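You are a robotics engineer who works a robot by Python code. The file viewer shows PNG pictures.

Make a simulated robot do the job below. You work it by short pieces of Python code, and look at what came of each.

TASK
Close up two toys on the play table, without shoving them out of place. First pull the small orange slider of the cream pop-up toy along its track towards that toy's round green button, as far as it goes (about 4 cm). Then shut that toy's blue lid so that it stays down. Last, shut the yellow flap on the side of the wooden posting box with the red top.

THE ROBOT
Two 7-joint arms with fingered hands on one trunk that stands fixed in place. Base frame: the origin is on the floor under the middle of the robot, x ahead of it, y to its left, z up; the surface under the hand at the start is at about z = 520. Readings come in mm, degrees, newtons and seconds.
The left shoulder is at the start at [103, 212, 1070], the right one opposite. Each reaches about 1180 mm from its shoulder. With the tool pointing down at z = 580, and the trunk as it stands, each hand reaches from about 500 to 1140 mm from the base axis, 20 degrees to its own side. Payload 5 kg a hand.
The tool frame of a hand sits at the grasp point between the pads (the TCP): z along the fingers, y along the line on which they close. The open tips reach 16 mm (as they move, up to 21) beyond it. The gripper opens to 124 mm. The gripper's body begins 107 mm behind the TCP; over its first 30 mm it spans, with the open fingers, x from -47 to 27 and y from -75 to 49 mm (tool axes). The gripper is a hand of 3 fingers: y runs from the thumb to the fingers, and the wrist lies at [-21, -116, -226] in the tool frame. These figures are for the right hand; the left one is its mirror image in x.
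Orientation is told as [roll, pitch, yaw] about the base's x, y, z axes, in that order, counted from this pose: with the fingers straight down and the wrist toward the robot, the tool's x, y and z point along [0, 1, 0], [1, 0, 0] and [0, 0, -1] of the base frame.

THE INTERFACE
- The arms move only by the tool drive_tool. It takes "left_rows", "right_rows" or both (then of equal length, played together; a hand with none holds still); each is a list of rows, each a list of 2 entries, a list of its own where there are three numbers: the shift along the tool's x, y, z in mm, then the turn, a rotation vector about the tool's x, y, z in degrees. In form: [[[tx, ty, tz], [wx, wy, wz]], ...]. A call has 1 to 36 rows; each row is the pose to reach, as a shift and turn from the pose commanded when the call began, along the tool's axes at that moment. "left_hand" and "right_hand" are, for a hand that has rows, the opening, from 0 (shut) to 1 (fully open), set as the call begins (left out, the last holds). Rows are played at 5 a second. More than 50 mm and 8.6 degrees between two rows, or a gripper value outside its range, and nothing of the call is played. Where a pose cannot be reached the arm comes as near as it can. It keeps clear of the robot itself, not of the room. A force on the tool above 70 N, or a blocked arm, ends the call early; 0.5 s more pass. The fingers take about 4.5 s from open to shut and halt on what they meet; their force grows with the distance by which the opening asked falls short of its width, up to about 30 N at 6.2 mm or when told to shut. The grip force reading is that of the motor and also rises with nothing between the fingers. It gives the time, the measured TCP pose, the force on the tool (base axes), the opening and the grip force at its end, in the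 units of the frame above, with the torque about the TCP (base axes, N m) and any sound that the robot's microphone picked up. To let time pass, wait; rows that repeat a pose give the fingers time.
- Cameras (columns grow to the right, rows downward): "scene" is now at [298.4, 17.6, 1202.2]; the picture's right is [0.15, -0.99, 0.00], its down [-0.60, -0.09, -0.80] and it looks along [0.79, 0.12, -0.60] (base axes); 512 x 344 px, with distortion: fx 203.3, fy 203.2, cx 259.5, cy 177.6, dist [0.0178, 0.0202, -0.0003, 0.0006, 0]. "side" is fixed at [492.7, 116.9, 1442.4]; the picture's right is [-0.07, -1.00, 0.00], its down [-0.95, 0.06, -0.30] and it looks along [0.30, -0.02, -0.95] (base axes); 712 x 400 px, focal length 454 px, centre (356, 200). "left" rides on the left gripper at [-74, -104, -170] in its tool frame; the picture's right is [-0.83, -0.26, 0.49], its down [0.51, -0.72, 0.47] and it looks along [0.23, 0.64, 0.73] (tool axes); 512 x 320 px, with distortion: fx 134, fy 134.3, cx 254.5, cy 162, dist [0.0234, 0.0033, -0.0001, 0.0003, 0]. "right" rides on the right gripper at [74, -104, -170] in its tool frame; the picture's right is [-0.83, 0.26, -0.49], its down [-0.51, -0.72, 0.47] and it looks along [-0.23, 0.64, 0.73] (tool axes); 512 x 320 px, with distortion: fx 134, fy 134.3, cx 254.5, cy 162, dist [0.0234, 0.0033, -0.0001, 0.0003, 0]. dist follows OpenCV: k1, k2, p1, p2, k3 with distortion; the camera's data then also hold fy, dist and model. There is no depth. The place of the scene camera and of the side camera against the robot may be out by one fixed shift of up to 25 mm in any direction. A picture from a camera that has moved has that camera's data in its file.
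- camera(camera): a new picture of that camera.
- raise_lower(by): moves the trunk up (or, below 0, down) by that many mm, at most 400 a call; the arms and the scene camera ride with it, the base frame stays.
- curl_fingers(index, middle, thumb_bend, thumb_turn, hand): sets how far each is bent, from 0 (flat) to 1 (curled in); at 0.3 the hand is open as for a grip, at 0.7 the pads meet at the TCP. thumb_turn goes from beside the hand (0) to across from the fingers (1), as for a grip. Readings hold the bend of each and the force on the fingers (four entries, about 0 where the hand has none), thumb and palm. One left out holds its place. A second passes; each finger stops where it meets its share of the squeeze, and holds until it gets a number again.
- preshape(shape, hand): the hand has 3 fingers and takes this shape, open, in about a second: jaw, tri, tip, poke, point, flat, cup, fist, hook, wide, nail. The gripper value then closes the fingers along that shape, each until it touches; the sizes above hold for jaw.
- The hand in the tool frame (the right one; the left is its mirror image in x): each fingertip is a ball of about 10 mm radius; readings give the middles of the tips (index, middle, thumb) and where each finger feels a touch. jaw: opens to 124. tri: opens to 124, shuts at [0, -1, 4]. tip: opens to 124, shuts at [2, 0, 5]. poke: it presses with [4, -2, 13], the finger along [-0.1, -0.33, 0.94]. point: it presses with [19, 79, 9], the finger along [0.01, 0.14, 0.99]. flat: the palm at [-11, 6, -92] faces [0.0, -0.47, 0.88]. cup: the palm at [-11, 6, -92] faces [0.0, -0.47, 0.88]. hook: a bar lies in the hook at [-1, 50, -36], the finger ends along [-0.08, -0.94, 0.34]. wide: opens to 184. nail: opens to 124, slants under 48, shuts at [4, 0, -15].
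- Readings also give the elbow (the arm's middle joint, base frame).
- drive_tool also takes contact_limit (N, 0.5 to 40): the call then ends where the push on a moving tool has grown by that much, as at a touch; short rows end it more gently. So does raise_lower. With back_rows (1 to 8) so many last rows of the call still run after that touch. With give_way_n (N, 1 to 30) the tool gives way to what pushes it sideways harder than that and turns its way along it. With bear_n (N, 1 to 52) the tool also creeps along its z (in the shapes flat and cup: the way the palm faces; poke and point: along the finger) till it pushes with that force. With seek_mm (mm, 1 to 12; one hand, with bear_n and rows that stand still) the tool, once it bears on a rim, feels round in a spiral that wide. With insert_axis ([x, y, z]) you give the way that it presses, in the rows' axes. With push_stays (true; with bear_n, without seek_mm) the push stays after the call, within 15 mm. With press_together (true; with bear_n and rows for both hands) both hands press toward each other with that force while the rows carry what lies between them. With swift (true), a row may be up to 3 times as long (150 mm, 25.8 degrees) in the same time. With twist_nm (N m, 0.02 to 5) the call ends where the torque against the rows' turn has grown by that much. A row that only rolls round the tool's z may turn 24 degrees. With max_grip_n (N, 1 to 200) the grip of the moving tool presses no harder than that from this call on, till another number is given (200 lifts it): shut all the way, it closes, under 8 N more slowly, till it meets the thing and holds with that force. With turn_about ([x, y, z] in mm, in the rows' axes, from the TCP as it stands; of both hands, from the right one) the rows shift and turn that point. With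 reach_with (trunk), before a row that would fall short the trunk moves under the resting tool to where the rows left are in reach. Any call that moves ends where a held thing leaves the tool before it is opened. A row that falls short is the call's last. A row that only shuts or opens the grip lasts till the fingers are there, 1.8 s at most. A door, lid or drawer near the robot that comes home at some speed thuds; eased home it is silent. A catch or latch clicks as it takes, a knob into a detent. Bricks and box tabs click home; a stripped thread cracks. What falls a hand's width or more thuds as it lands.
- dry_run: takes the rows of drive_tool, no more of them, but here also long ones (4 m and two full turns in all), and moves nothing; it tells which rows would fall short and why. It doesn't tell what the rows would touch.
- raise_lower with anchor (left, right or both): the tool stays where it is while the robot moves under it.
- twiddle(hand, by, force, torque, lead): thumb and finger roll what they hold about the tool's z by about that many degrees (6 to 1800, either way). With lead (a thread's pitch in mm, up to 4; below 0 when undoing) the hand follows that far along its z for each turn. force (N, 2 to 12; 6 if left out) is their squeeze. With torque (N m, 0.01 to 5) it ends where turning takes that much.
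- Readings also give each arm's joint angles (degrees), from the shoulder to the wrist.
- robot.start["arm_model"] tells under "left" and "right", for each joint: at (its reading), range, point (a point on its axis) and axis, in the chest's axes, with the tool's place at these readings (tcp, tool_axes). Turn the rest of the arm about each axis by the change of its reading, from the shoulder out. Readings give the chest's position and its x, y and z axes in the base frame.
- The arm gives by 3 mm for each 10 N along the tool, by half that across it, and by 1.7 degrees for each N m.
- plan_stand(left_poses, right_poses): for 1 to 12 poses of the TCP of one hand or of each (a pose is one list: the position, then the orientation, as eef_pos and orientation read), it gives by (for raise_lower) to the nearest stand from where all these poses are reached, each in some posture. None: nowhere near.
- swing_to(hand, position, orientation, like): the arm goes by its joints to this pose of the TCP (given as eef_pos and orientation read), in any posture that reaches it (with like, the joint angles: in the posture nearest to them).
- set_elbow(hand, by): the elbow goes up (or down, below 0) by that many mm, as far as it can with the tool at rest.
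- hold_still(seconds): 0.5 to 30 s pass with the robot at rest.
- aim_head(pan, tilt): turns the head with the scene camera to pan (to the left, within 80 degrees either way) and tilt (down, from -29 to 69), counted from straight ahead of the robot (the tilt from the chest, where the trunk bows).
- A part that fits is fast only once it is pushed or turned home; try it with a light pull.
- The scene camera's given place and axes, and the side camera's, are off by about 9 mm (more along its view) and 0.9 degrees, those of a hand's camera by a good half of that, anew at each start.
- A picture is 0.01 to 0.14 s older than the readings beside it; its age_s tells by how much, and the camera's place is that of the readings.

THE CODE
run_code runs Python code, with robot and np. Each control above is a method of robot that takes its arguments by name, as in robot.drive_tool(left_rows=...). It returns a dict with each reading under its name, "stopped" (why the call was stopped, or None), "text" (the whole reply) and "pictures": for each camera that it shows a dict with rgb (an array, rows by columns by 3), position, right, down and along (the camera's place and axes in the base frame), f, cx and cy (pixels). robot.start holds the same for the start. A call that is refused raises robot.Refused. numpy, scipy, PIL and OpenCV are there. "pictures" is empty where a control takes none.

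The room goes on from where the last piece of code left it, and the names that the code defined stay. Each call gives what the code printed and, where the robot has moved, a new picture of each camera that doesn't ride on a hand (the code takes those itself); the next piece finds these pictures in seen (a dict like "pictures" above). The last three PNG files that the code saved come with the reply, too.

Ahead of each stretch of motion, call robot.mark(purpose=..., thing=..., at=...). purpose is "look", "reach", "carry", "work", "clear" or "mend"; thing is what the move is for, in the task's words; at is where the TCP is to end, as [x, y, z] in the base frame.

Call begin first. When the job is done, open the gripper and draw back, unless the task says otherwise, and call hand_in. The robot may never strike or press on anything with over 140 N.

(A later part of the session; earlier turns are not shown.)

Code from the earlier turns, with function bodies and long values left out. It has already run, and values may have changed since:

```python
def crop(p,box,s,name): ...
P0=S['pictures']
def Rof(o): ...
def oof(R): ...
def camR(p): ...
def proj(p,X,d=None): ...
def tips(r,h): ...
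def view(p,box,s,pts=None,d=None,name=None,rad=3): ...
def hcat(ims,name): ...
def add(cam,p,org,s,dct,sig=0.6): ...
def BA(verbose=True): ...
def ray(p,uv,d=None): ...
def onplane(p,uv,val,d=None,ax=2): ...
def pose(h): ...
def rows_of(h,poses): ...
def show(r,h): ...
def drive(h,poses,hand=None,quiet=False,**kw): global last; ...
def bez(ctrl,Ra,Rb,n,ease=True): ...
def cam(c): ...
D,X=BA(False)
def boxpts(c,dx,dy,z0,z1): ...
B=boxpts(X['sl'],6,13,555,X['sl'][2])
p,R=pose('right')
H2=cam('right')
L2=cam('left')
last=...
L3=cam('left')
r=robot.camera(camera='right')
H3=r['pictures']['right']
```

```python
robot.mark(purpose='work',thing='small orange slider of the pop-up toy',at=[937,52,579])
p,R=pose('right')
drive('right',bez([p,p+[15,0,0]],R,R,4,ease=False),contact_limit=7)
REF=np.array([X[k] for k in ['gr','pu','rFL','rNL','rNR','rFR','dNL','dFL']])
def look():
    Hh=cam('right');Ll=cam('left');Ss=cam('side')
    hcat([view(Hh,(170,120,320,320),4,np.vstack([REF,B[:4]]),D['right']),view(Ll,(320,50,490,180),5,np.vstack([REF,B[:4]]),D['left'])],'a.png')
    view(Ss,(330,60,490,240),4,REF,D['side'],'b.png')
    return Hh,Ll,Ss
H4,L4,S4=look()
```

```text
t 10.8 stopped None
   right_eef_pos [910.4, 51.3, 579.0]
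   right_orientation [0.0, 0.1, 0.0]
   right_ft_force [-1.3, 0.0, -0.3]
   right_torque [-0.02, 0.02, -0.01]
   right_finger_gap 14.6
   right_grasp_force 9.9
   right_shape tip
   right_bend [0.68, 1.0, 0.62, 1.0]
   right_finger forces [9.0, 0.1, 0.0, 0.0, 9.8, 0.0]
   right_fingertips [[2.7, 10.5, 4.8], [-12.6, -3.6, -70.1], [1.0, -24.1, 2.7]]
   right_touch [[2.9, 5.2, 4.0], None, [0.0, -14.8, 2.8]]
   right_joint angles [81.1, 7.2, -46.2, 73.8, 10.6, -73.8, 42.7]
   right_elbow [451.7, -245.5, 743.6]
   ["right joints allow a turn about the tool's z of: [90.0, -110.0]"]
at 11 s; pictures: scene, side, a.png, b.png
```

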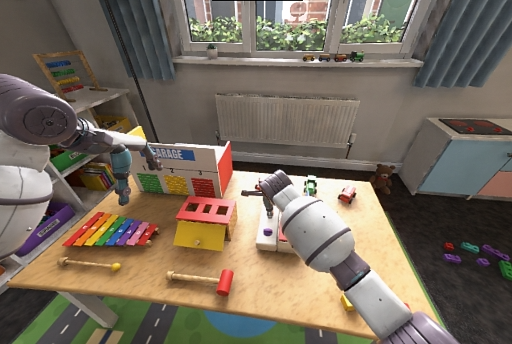

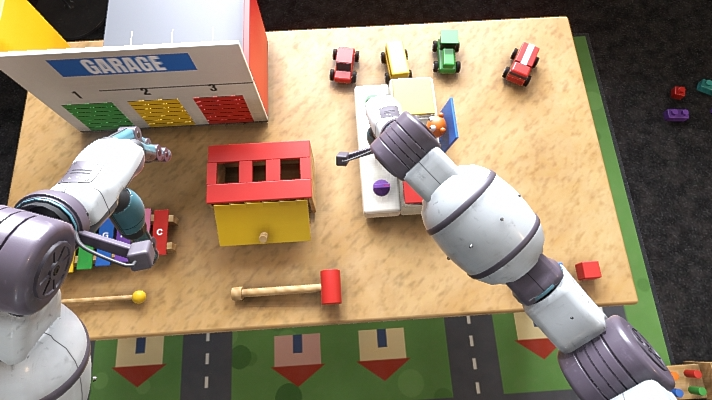

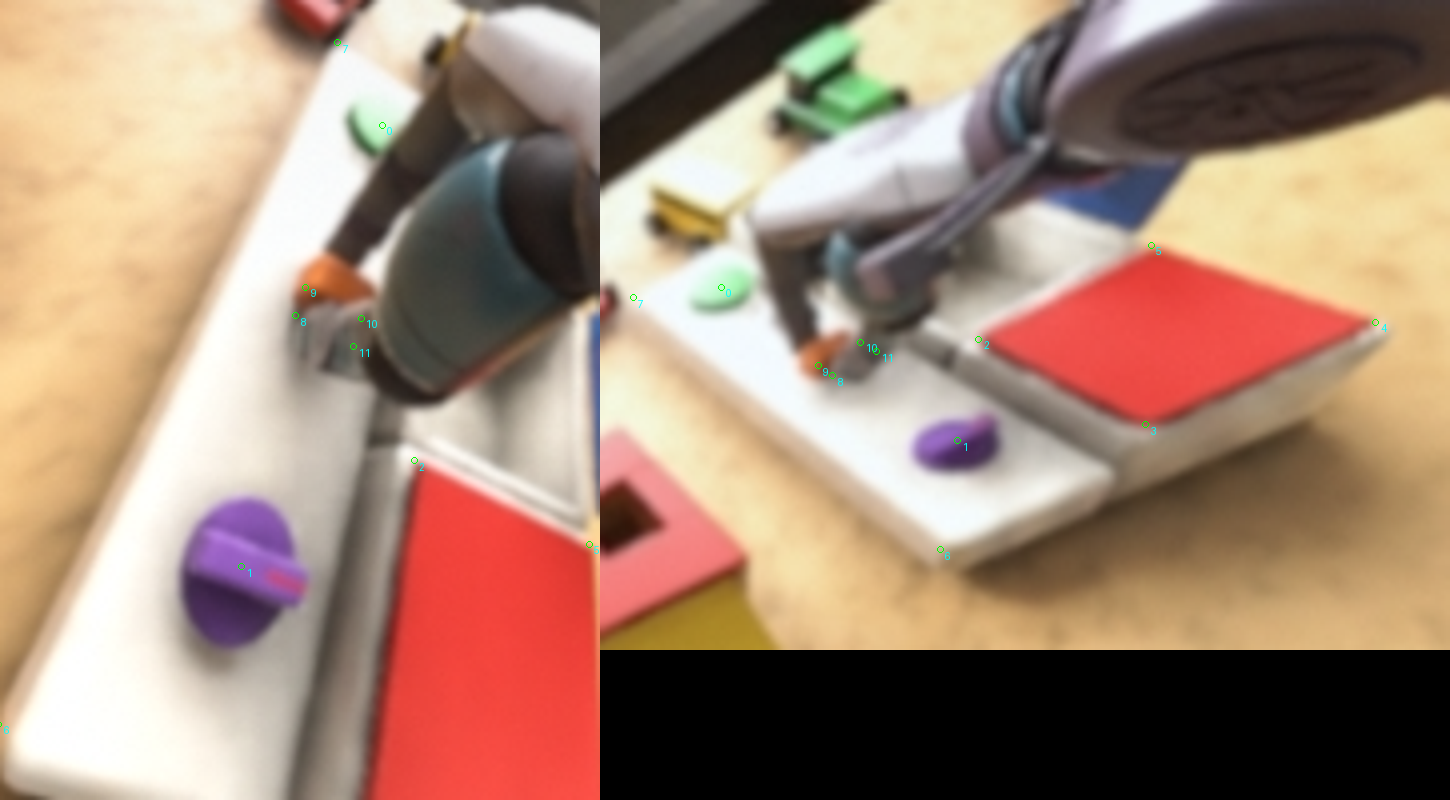

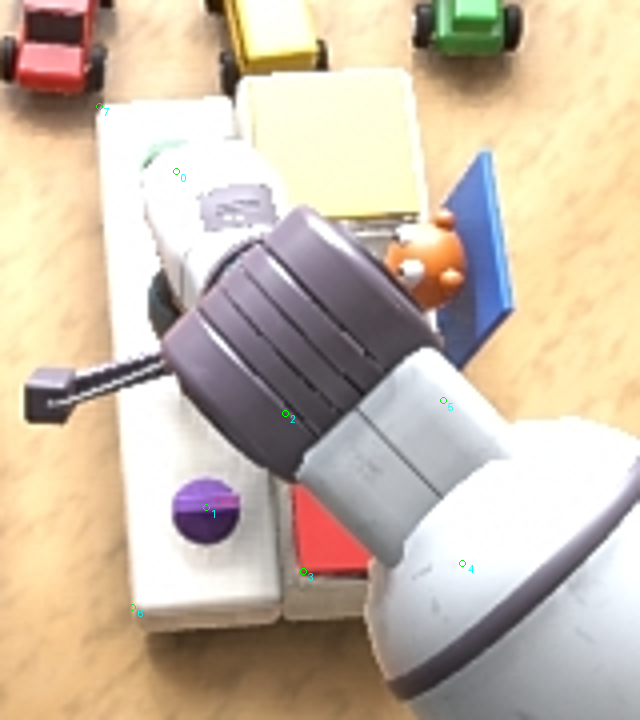

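```python
p,R=pose('right')
drive('right',[(p+[d,0,0],R) for d in (4,8,12,16,19,21.5,23.5,25,26.5,28,29)],contact_limit=2.5)
H5,L5,S5=look()
def cent(p,box,fn):
    a=np.asarray(p['rgb']).astype(float)[box[1]:box[3],box[0]:box[2]]; m=fn(a[...,0],a[...,1],a[...,2]); v,u=np.nonzero(m); return np.array([u.mean()+box[0],v.mean()+box[1]]),len(u)
purp=lambda r,g,b:(b>g+30)
for s in (P0['side'],S4,S5):
    c,n=cent(s,(368,172,396,200),purp); print(c,n,onplane(s,c,565,D['side']))
```

```text
t 13.4 stopped None
   right_eef_pos [938.9, 49.6, 578.7]
   right_orientation [0.0, 0.1, 0.0]
   right_ft_force [-1.7, -0.7, 0.2]
   right_torque [-0.02, 0.01, -0.03]
   right_finger_gap 14.9
   right_grasp_force 10.5
   right_shape tip
   right_bend [0.68, 1.0, 0.61, 1.0]
   right_finger forces [8.4, 0.1, 0.0, 0.0, 10.7, 0.0]
   right_fingertips [[2.7, 10.5, 4.8], [-12.8, -3.4, -71.3], [1.0, -24.1, 2.7]]
   right_touch [[3.1, 3.3, 4.0], None, [-0.3, -16.3, 2.7]]
   right_joint angles [83.7, 5.4, -45.5, 67.3, 11.3, -70.8, 41.0]
   right_elbow [468.2, -233.4, 759.1]
   ["right joints allow a turn about the tool's z of: [80.0, -90.0]"]
[380.83 186.72] 196 [815.77  52.49 565.  ]
[380.7  186.29] 199 [816.73  52.68 565.  ]
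[380.38 185.03] 199 [819.52  53.11 565.  ]
at 13 s; pictures: scene, side, a.png, b.png
```

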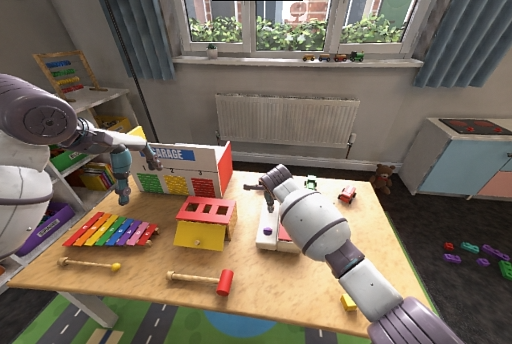

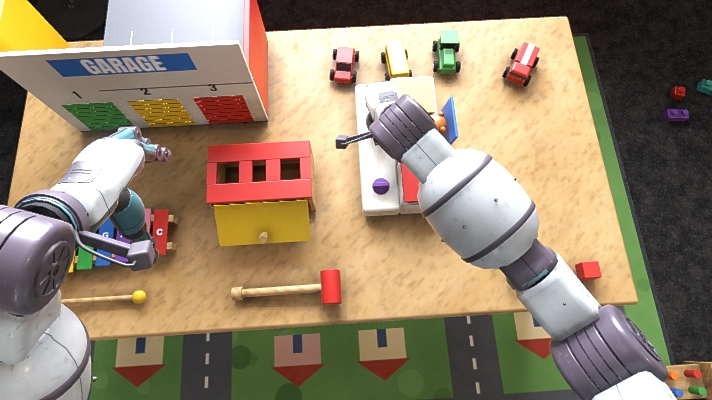

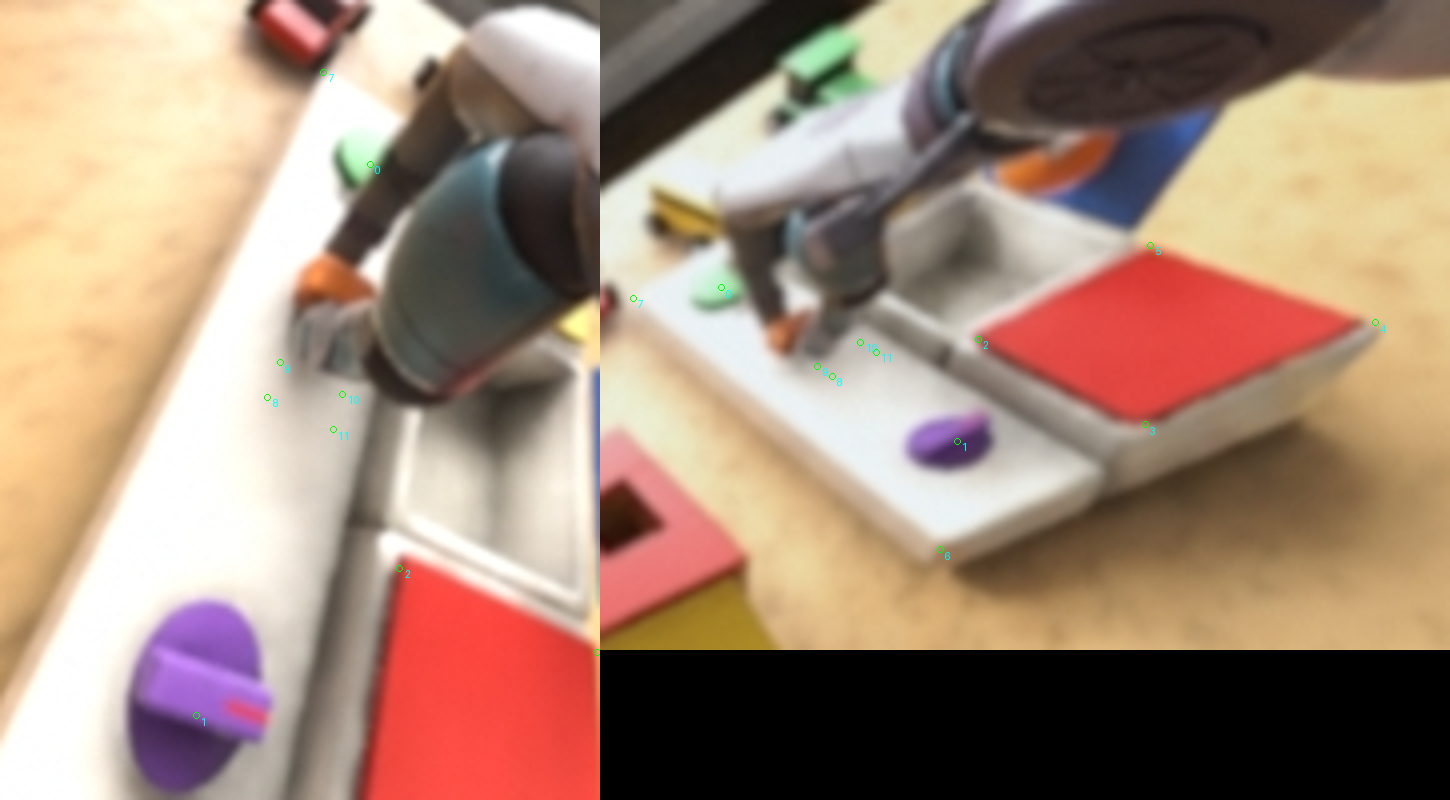

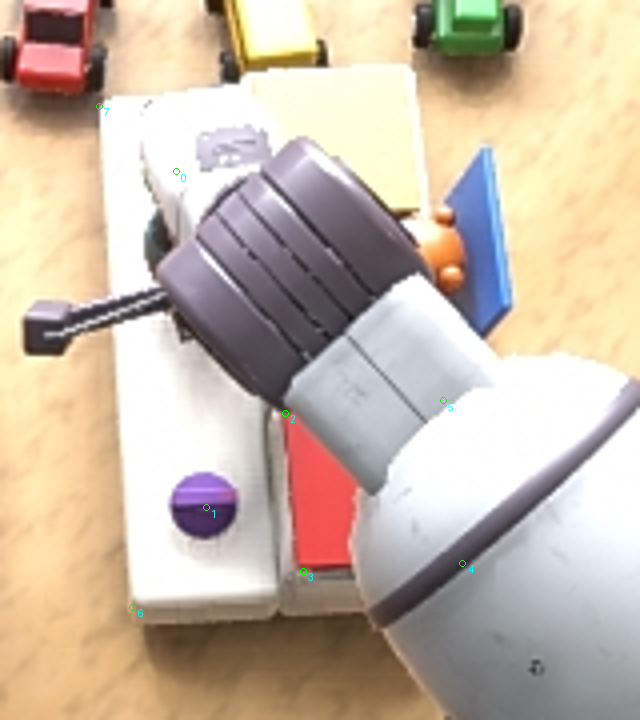

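```python
p,R=pose('right')
robot.mark(purpose='clear',thing='small orange slider of the pop-up toy',at=[937,48,630])
drive('right',[(p,R)]+[(p+np.array(d),R) for d in ([0,0,6],[0,0,20],[-1,-1,38],[-2,-2,52])],hand=0.3,max_grip_n=200)
H6=cam('right')
robot.mark(purpose='reach',thing='blue lid of the pop-up toy',at=[918,-113,646])
last=robot.preshape(shape='poke',hand='right'); show(last,'right')
p,R=pose('right')
drive('right',bez([p,[932,35,735],[920,-110,745],[918,-124,690]],R,Rof([30,0,0]),14))
H7=cam('right');L7=cam('left');S7=cam('side')
LID=np.array([X[k] for k in ['bN','bF','bH','rFL','rFR','yNL']])
hcat([view(H7,(130,100,310,300),4,np.vstack([LID,tips(last,'right')]),D['right']),view(L7,(320,10,490,180),5,np.vstack([LID,tips(last,'right')]),D['left'])],'a.png')
view(S7,(330,60,490,240),6,np.vstack([LID,tips(last,'right')]),D['side'],'b.png')
```

```text
t 15.9 stopped None
   right_eef_pos [938.4, 46.8, 629.5]
   right_orientation [0.0, 0.0, 0.0]
   right_ft_force [0.2, 0.4, 0.2]
   right_torque [0.0, -0.02, 0.0]
   right_finger_gap 37.2
   right_grasp_force 0.1
   right_shape tip
   right_bend [0.57, 0.93, 0.58, 1.0]
   right_finger forces [0.0, 0.0, 0.0, 0.1, 0.0, 0.0]
   right_fingertips [[1.5, 28.0, 5.8], [-12.8, -4.2, -56.5], [0.0, -28.9, 4.5]]
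   right_joint angles [85.5, 6.6, -44.9, 72.0, 13.2, -76.0, 40.6]
   right_elbow [474.2, -239.7, 771.6]
   ["right joints allow a turn about the tool's z of: [90.0, -100.0]"]
t 17.5 stopped None
   right_eef_pos [938.4, 46.7, 629.7]
   right_orientation [0.0, -0.1, 0.1]
   right_ft_force [0.0, -0.3, 0.8]
   right_torque [-0.02, -0.01, 0.01]
   right_finger_gap 0.0
   right_grasp_force 0.1
   right_shape poke
   right_bend [0.65, 0.9, 1.0, 0.93]
   right_finger forces [0.0, 0.0, 0.1, 0.1, 0.0, 0.0]
   right_fingertips [[3.1, 9.7, 5.7], [-13.7, -3.7, -50.5], [14.9, -1.0, -43.5]]
   right_joint angles [85.5, 6.6, -44.9, 72.0, 13.2, -76.0, 40.5]
   right_elbow [474.2, -239.7, 771.6]
t 20.7 stopped None
   right_eef_pos [916.8, -121.2, 689.6]
   right_orientation [29.8, 0.2, 0.1]
   right_ft_force [1.0, 0.1, 0.1]
   right_torque [0.06, 0.04, 0.0]
   right_finger_gap 0.0
   right_grasp_force 0.0
   right_shape poke
   right_bend [0.71, 0.93, 1.0, 1.0]
   right_finger forces [0.0, 0.0, 0.0, 0.0, 0.1, 0.0]
   right_fingertips [[4.3, 2.6, 3.5], [-12.8, -4.1, -56.1], [8.3, -4.2, -50.5]]
   right_joint angles [74.3, 21.6, -21.9, 85.1, 43.2, -68.0, 30.1]
   right_elbow [401.1, -376.8, 730.8]
   ["right joints allow a turn about the tool's z of: [150.0, -120.0]"]
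at 21 s; pictures: scene, side, a.png, b.png
```

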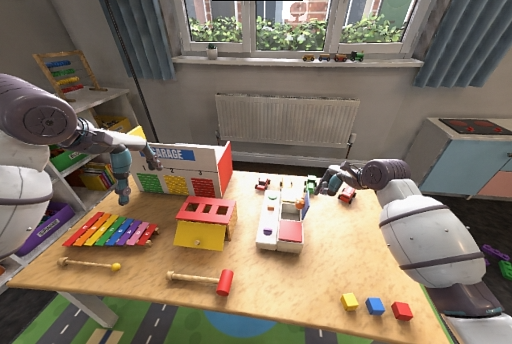

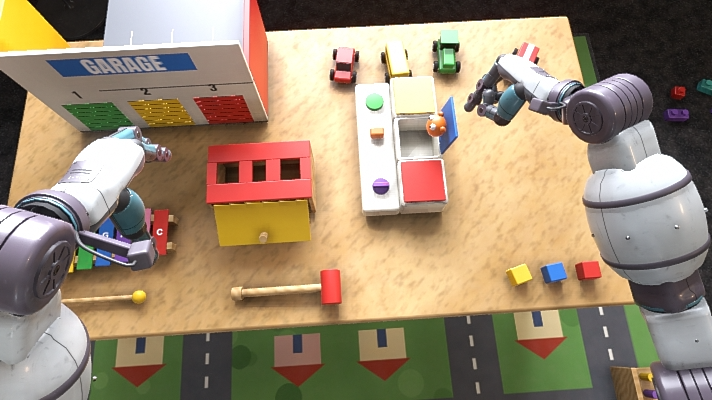

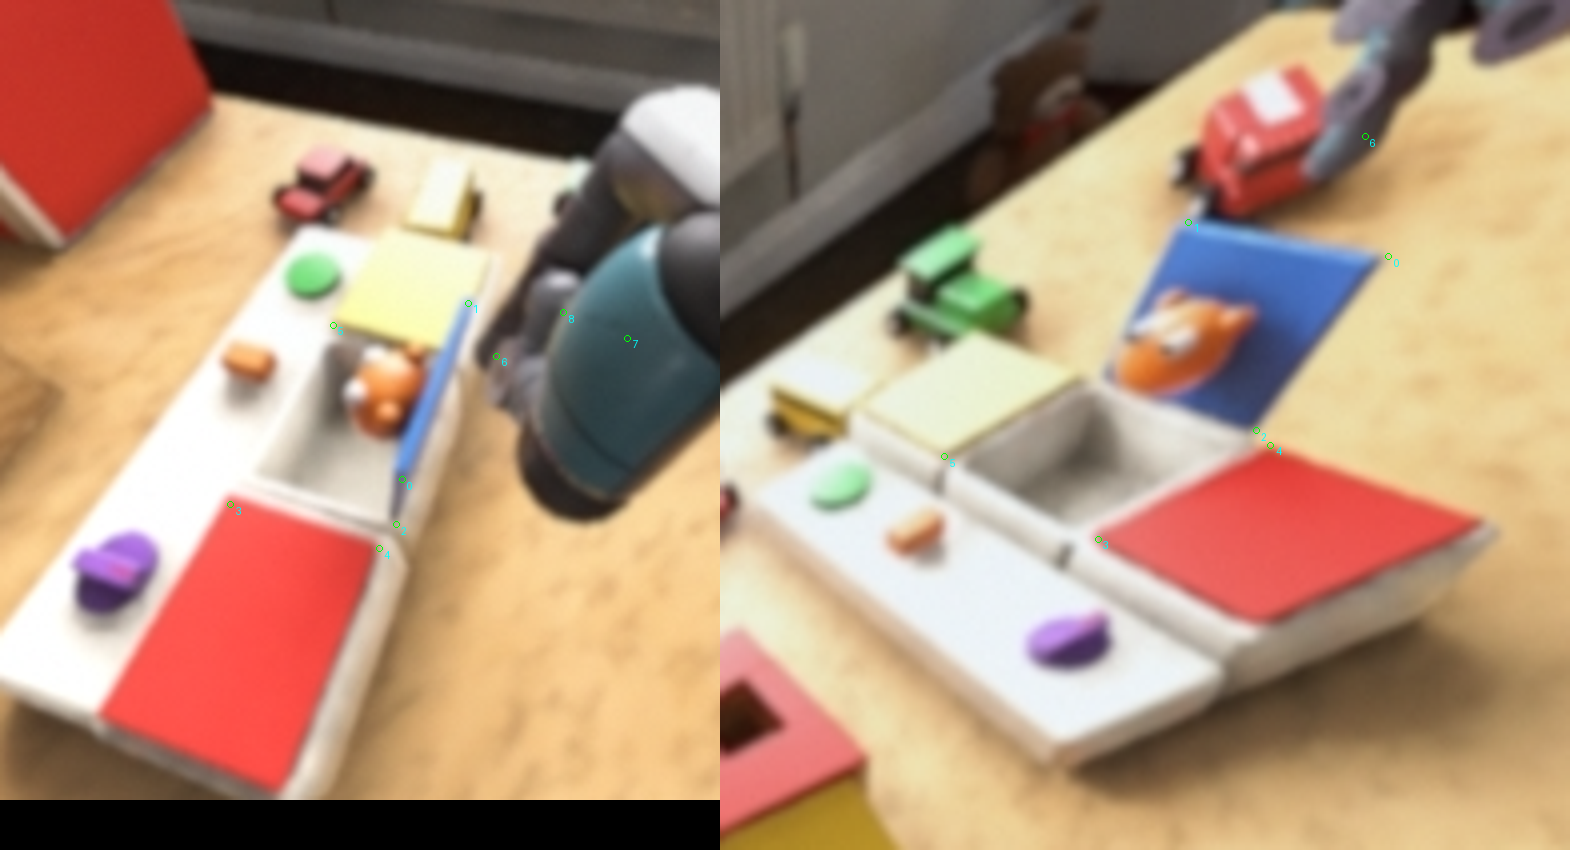

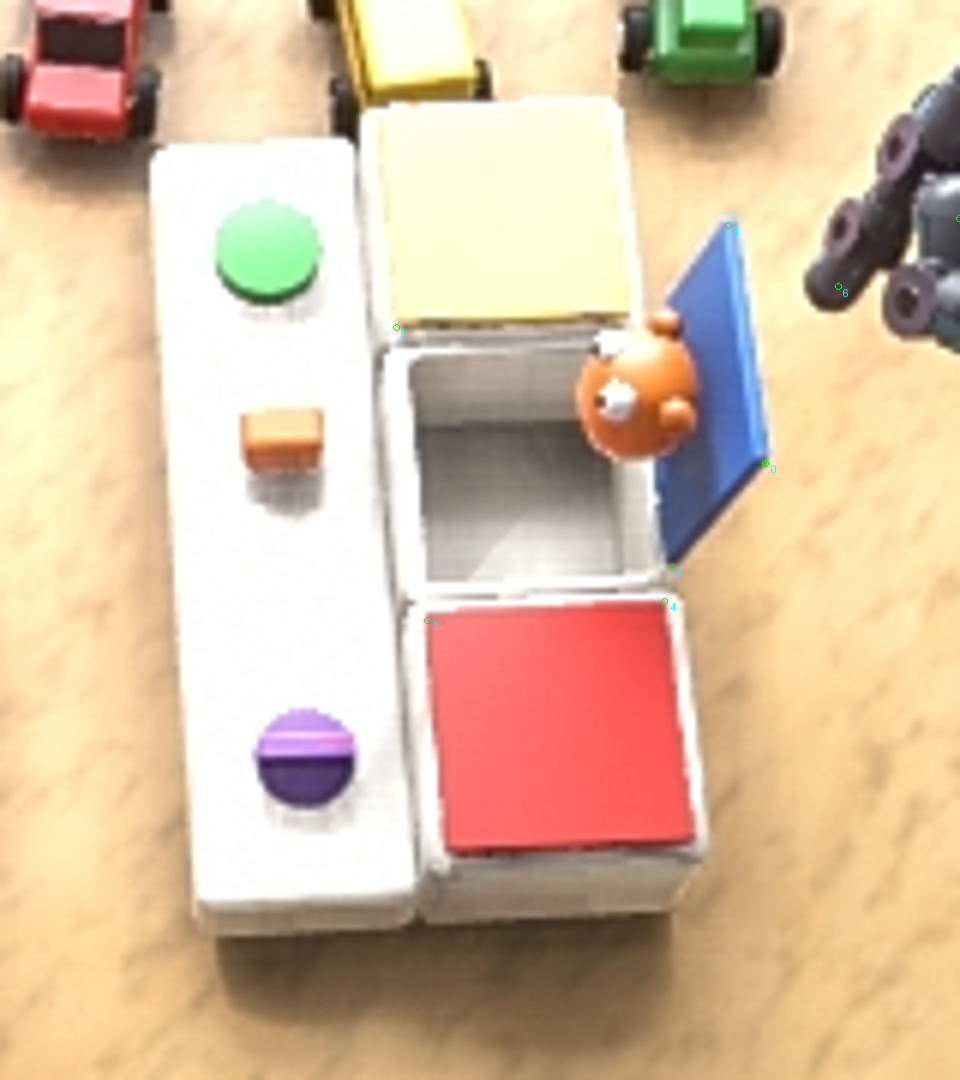

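```python
org=lambda r,g,b:(r>b+55)
grn=lambda r,g,b:(g>r+35)
def meas(s):
    o=[]
    for box,fn,z in(((368,172,396,200),purp,565),((366,122,390,162),org,568),((362,90,386,115),grn,562)):
        c,n=cent(s,box,fn); o.append(onplane(s,c,z,D['side']))
    return np.array(o)
m0=meas(P0['side']);m7=meas(S7);print(m0,m7,m7-m0)
trav=(m7-m0)[1,0]-(m7-m0)[[0,2],0].mean();print('travel',trav)
assert trav>37
TIP=np.array([4.3,2.6,3.5])
HY,HZ=-75,580
def lidpose(phi,r=70,n=12):
    a=np.radians(phi); R=Rof([np.interp(phi,[0,90],[10,30]),0,0])
    c=np.array([919,HY+r*np.cos(a)-n*np.sin(a),HZ+r*np.sin(a)+n*np.cos(a)])
    return c-R@TIP,R
p,R=pose('right')
a,Ra=lidpose(108)
robot.mark(purpose='work',thing='blue lid of the pop-up toy',at=lidpose(0)[0].round().tolist())
path=bez([p,[916.5,-124,645],a],R,Ra,4,ease=False)+[lidpose(f) for f in (103,98,92,85,78,70,62,54,46,38,30,23,17)]
drive('right',path,contact_limit=8)
H8=cam('right');L8=cam('left');S8=cam('side')
hcat([view(H8,(150,100,330,320),4,np.vstack([LID,tips(last,'right')]),D['right']),view(L8,(320,10,490,180),5,np.vstack([LID,tips(last,'right')]),D['left'])],'a.png')
view(S8,(330,60,490,240),5,np.vstack([LID,tips(last,'right')]),D['side'],'b.png')
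print(meas(S8)-m0)
```

```text
[[ 815.77   52.49  565.  ]
 [ 893.01   51.98  568.  ]
 [1012.76   52.47  562.  ]] [[ 818.9    53.34  565.  ]
 [ 936.6    51.74  568.  ]
 [1016.19   50.9   562.  ]] [[ 3.13  0.85  0.  ]
 [43.59 -0.25  0.  ]
 [ 3.43 -1.58  0.  ]]
travel 40.31091378723795
t 27.7 stopped None
   right_eef_pos [913.7, -16.8, 616.0]
   right_orientation [13.9, -0.1, -0.4]
   right_ft_force [0.5, -0.2, 0.4]
   right_torque [0.01, -0.04, -0.03]
   right_finger_gap 0.0
   right_grasp_force 0.0
   right_shape poke
   right_bend [0.71, 0.93, 1.0, 1.0]
   right_finger forces [0.3, 0.1, 0.0, 0.0, 0.0, 0.1]
   right_fingertips [[4.2, 1.6, 4.4], [-12.8, -4.1, -56.1], [8.3, -4.2, -50.5]]
   right_joint angles [76.2, 13.4, -34.1, 81.2, 22.0, -69.6, 37.2]
   right_elbow [421.4, -304.6, 724.9]
   ["right joints allow a turn about the tool's z of: [120.0, -110.0]"]
[[ 3.65  0.87  0.  ]
 [44.02 -0.14  0.  ]
 [ 3.39 -1.65  0.  ]]
at 28 s; pictures: scene, side, a.png, b.png
```

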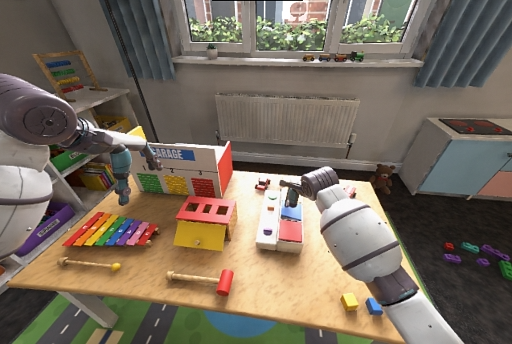

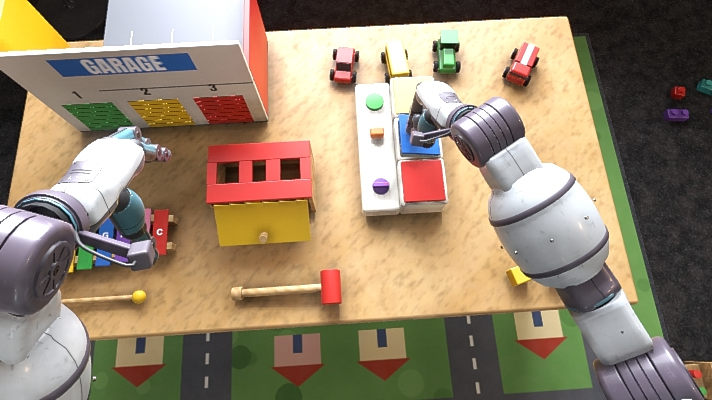

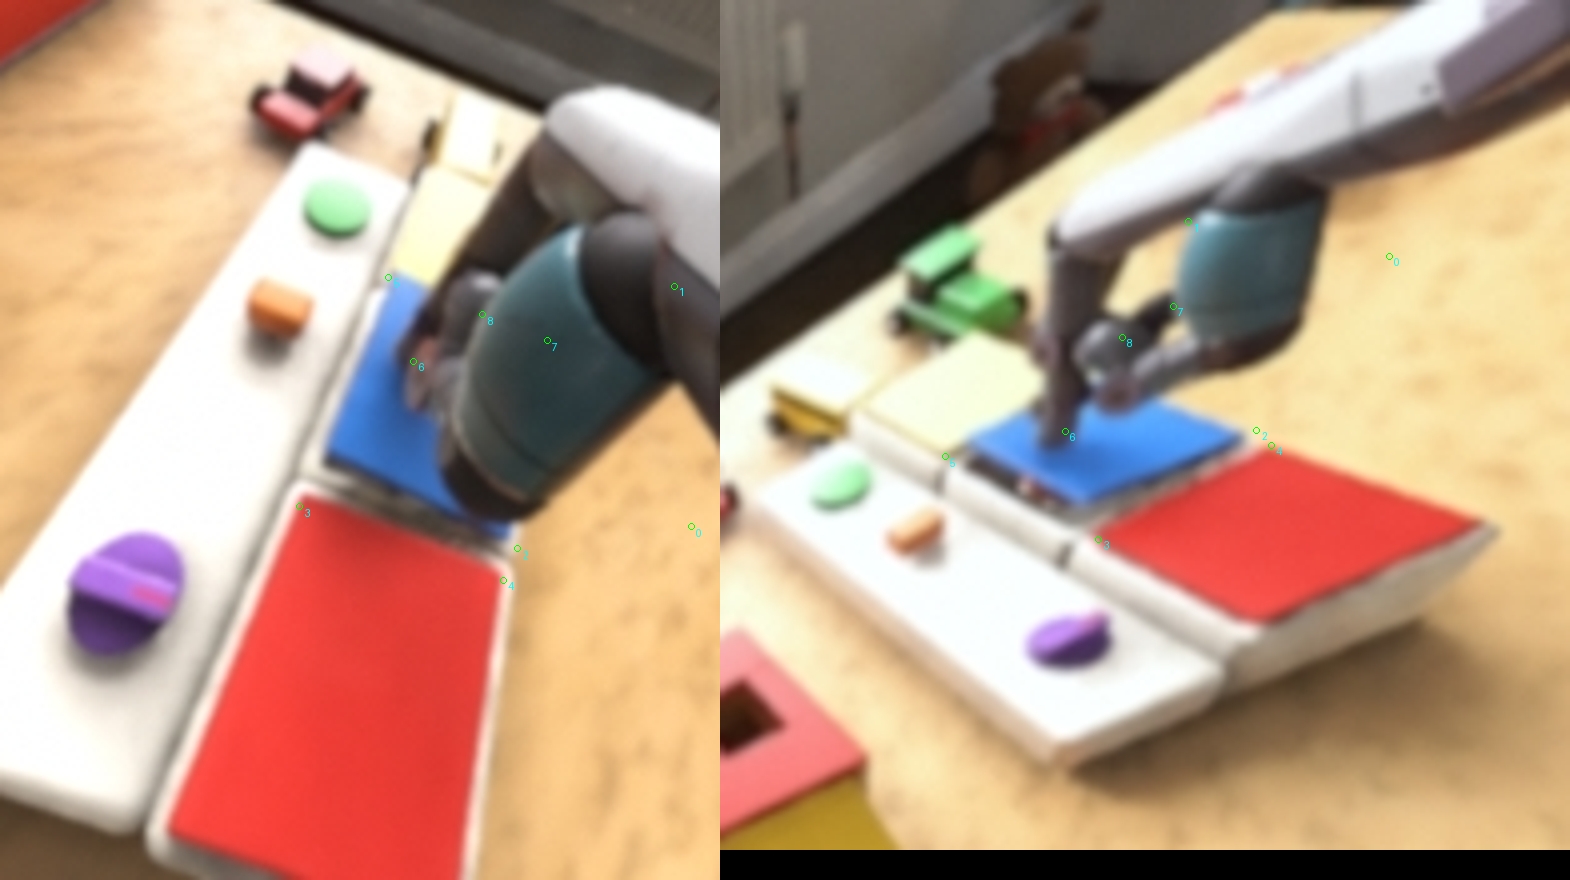

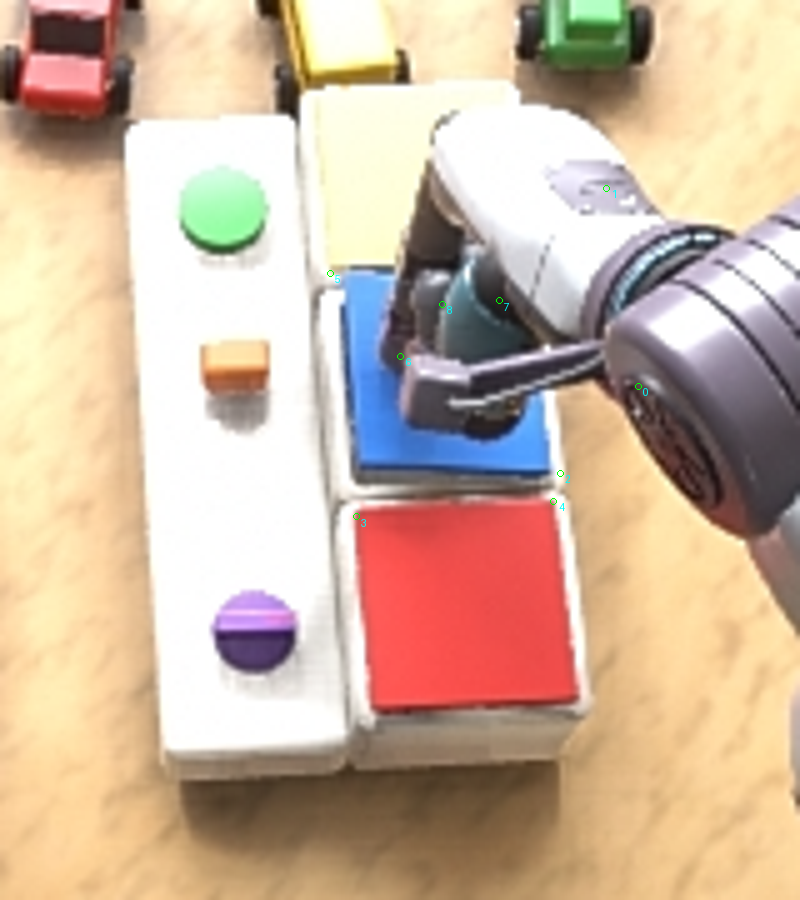

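```python
p,R=pose('right')
drive('right',[(p+np.array(d),R) for d in ([.5,1.8,-5],[1,3,-10],[1,4,-14],[1,4.5,-17],[1,4.8,-19],[1,5,-21],[1,5,-23],[1,5,-25],[1,5,-27])],contact_limit=5)
H9=cam('right');L9=cam('left')
hcat([view(H9,(150,100,330,320),4),view(L9,(320,10,490,180),5)],'a.png')
```

```text
t 29.6 stopped stopped in row 6 (right hand): the force on the tool changed by as much as was asked; the commanded pose now lies on the row's line, as far along as the tool got
   right_eef_pos [916.1, -13.1, 599.7]
   right_orientation [13.9, -0.1, -0.4]
   right_ft_force [-0.1, 0.3, 1.4]
   right_torque [-0.02, -0.03, -0.01]
   right_finger_gap 0.0
   right_grasp_force 0.0
   right_shape poke
   right_bend [0.71, 0.93, 1.0, 1.0]
   right_finger forces [0.8, 0.0, 0.0, 0.0, 0.0, 0.0]
   right_fingertips [[4.2, 1.6, 4.4], [-12.8, -4.1, -56.1], [8.3, -4.2, -50.5]]
   right_touch [[-2.5, 4.9, 13.2], None, None]
   right_joint angles [75.8, 12.7, -34.4, 79.6, 21.4, -67.9, 37.0]
   right_elbow [421.6, -296.4, 720.9]
   ["right joints allow a turn about the tool's z of: [120.0, -110.0]", 'heard: thud', "stopped in row 6 (right hand): the force on the tool changed by as much as was asked; the commanded pose now lies on the row's line, as far along as the tool got"]
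at 30 s; pictures: scene, side, a.png
```

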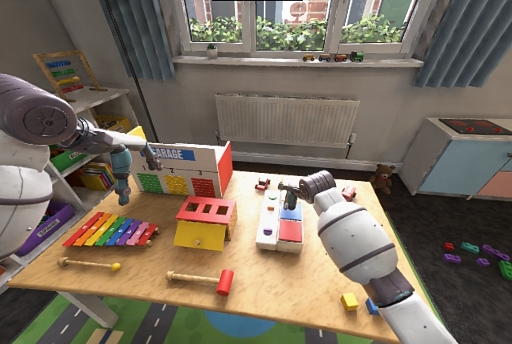

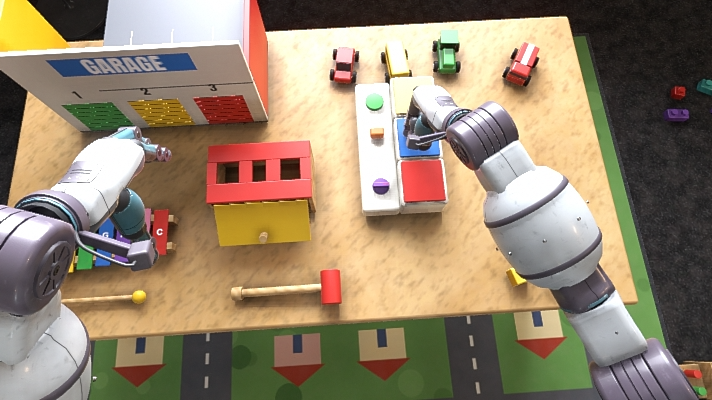

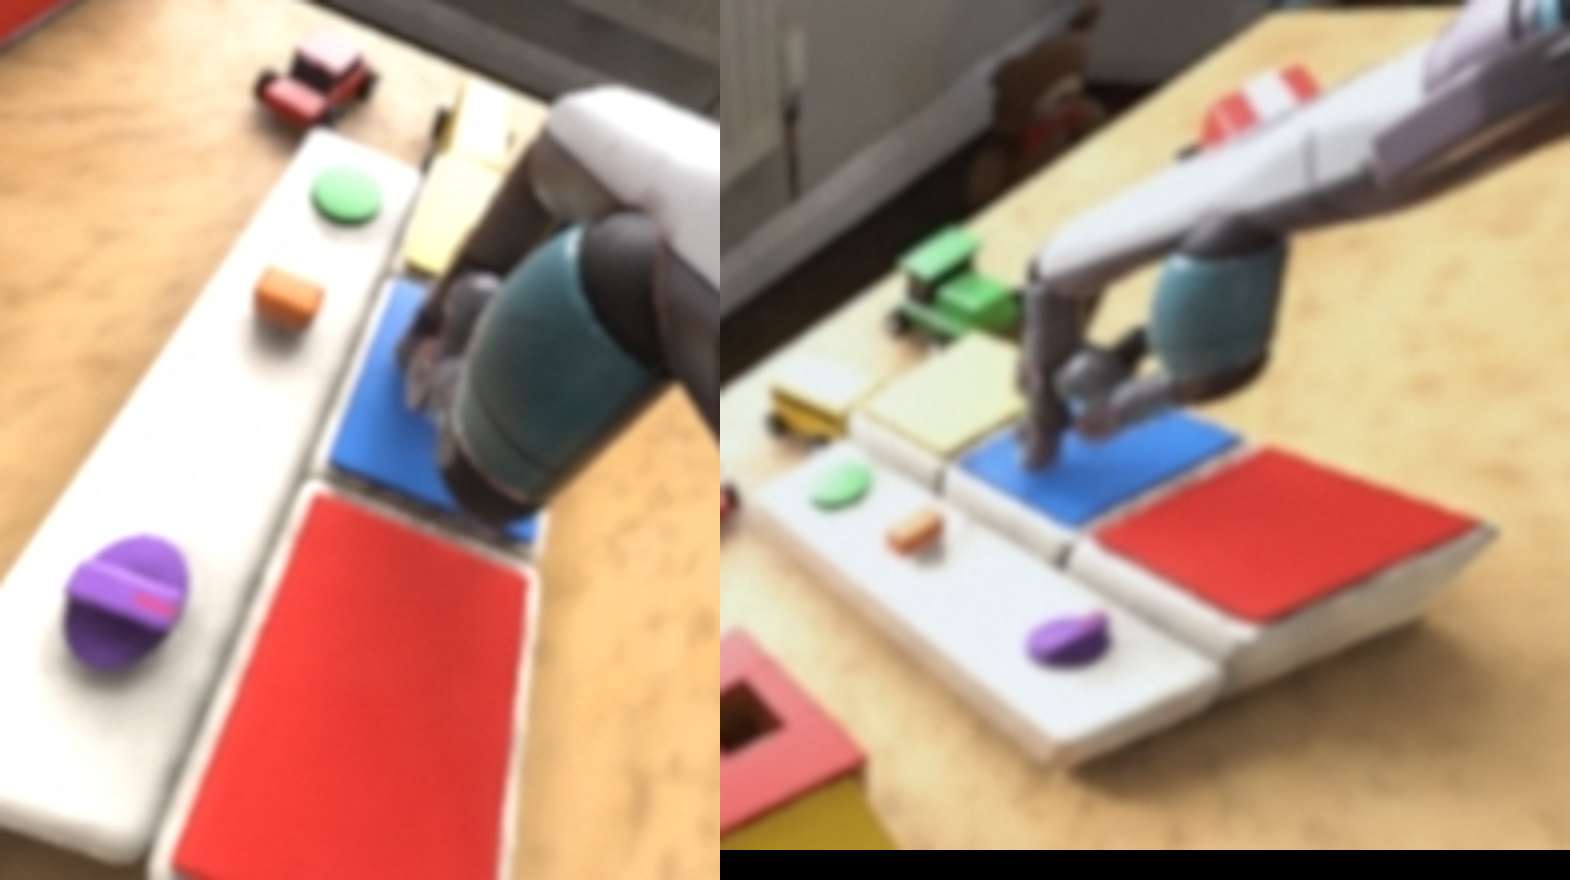

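```python
p,R=pose('right')
robot.mark(purpose='clear',thing='blue lid of the pop-up toy',at=(p+[0,-8,25]).round().tolist())
drive('right',[(p+np.array(d),R) for d in ([0,-.5,5],[0,-3,14],[0,-8,25])])
H10=cam('right');L10=cam('left')
hcat([view(H10,(150,100,330,320),4),view(L10,(320,10,490,180),5)],'a.png')
```

```text
t 30.6 stopped None
   right_eef_pos [915.2, -18.8, 623.9]
   right_orientation [13.9, -0.1, -0.4]
   right_ft_force [-0.8, 0.0, 0.2]
   right_torque [-0.04, 0.03, -0.03]
   right_finger_gap 0.0
   right_grasp_force 0.1
   right_shape poke
   right_bend [0.71, 0.93, 1.0, 1.0]
   right_finger forces [0.0, 0.1, 0.0, 0.0, 0.0, 0.1]
   right_fingertips [[4.2, 1.6, 4.4], [-12.8, -4.1, -56.1], [8.3, -4.2, -50.5]]
   right_joint angles [76.5, 13.4, -33.6, 81.6, 22.2, -70.4, 36.9]
   right_elbow [425.3, -300.2, 726.8]
   ["right joints allow a turn about the tool's z of: [120.0, -110.0]"]
at 31 s; pictures: scene, side, a.png
```

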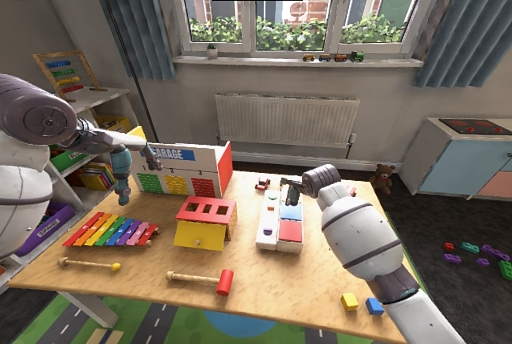

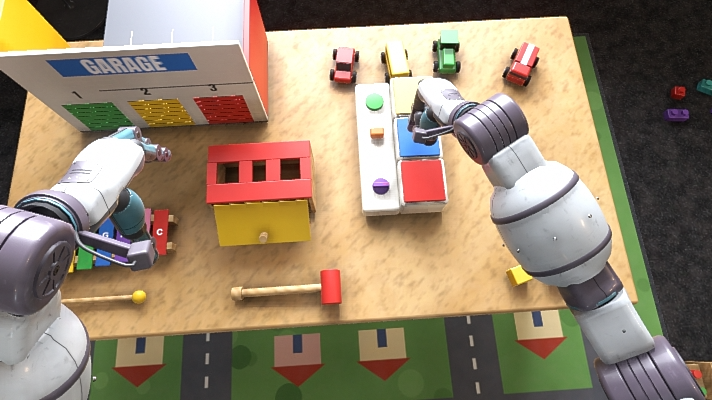

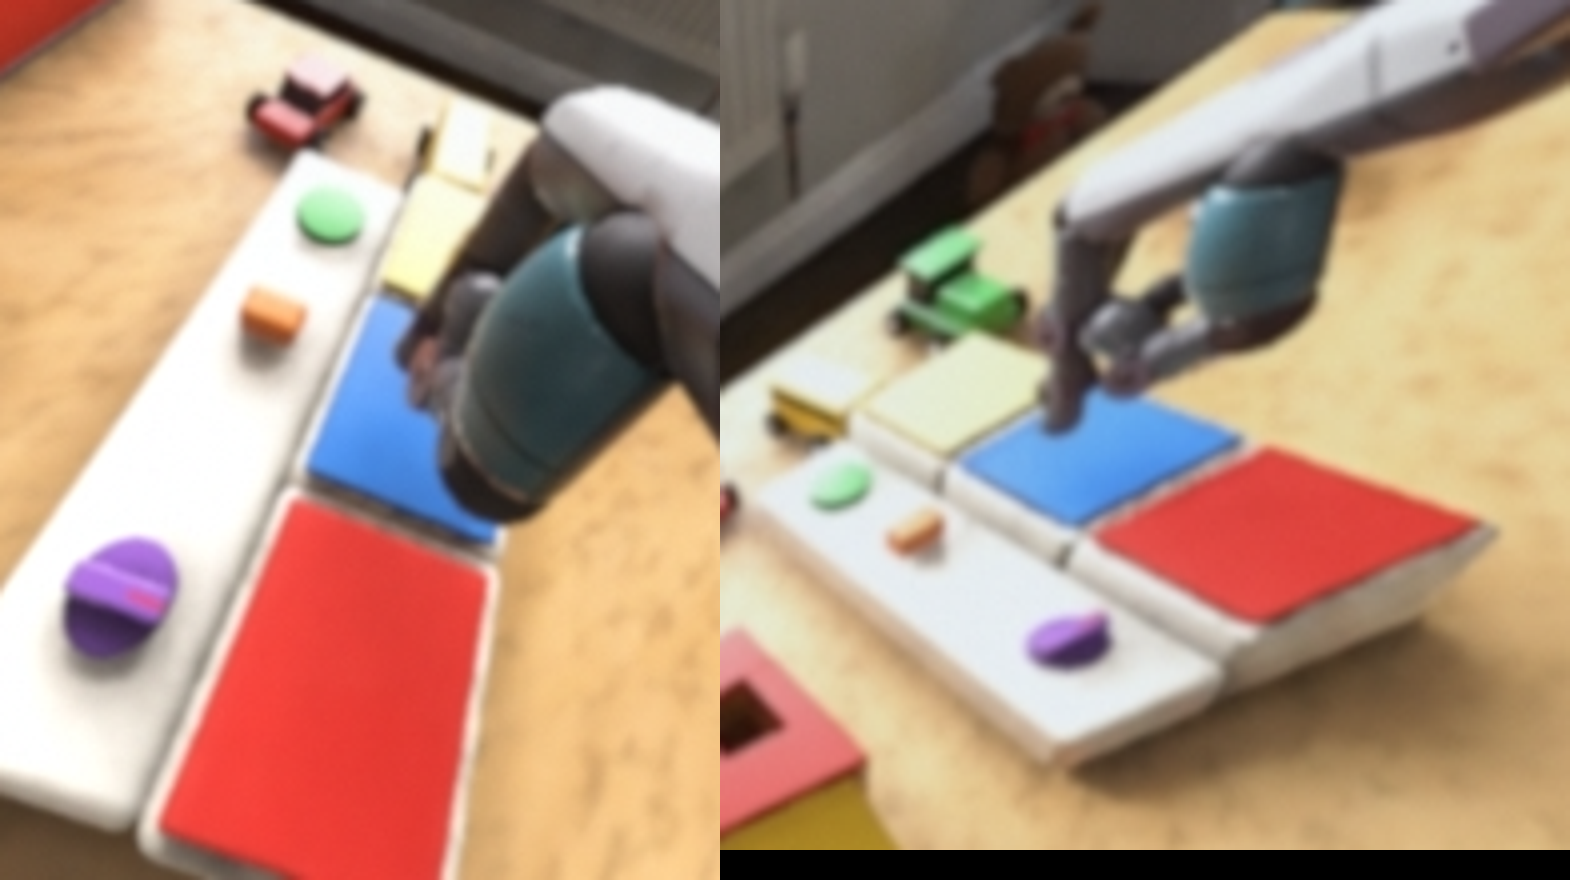

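```python
print('mallet handle',[onplane(P0['side'],uv,538,D['side']) for uv in((236,293),(280,290),(320,288))])
RL=Rof([0,-8,0]); TL=np.array([-19,77.6,-1])
def flappose(th,r=62,n=13,y=321):
    a=np.radians(th); c=np.array([783-r*np.sin(a)-n*np.cos(a),y,611-r*np.cos(a)+n*np.sin(a)])
    return c-RL@TL,RL
hov=np.array([708,321,615])-RL@TL
r=robot.dry_run(left_rows=rows_of('left',[(hov,RL)]+[flappose(t) for t in (52,25,-3)])); print(r['text'])
assert 'every row is in reach' in r['text']
p,R=pose('right')
robot.mark(purpose='clear',thing='blue lid of the pop-up toy',at=[810,-130,740])
drive('right',bez([p,p+[-10,-25,80],[810,-130,740]],R,R,10),quiet=True); print(last['stopped'],last['right_eef_pos'])
robot.mark(purpose='reach',thing='yellow flap of the posting box',at=flappose(54)[0].round().tolist())
last=robot.preshape(shape='point',hand='left')
p,R=pose('left')
drive('left',bez([p,hov+[-5,5,110],hov],R,RL,14))
H11=cam('right');L11=cam('left');S11=cam('side');C11=cam('scene')
FL=np.array([X[k] for k in ['fL','fR','fTL','fTR','kn','xNL','xNR','xB','xFR','xFL']])
def look2(Hh,Ll,Ss,Cc):
    pts=np.vstack([FL,tips(last,'left')])
    hcat([view(Hh,(0,20,200,220),4,pts,D['right']),view(Ll,(190,60,390,260),4,pts,D['left'])],'a.png')
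    hcat([view(Ss,(160,120,350,320),4,pts,D['side']),view(Cc,(140,180,260,300),6.5,pts,D['scene'])],'b.png')
look2(H11,L11,S11,C11); print(tips(last,'left'))
```

```text
mallet handle [array([621.8 , 352.75, 538.  ]), array([622.14, 266.27, 538.  ]), array([621.03, 187.37, 538.  ])]
every row is in reach
left fingertips at the last pose, as now bent (base frame): [[768.0, 331.0, 543.0], [768.0, 356.0, 542.0], [626.0, 340.0, 525.0]]
None [812.9, -131.8, 741.5]
t 37.9 stopped None
   left_eef_pos [630.3, 340.2, 603.8]
   left_orientation [-0.1, -8.0, 0.2]
   left_ft_force [1.2, 0.0, -0.4]
   left_torque [0.02, -0.02, 0.01]
   left_finger_gap 119.1
   left_grasp_force 0.1
   left_shape point
   left_bend [0.28, 1.0, 1.0, 0.87]
   left_finger forces [0.0, 0.0, 0.1, 0.0, 0.0, 0.1]
   left_fingertips [[-19.0, 76.7, -0.1], [13.3, -9.4, -69.7], [-23.1, 37.5, -31.8]]
   left_joint angles [28.6, 35.7, 0.6, 125.8, 22.6, -68.5, 21.3]
   left_elbow [81.8, 492.5, 679.3]
   ["left joints allow a turn about the tool's z of: [230.0, -140.0]"]
[[706.3  321.47 614.61]
 [611.25 353.56 671.49]
 [663.08 317.27 640.55]]
at 38 s; pictures: scene, side, a.png, b.png
```

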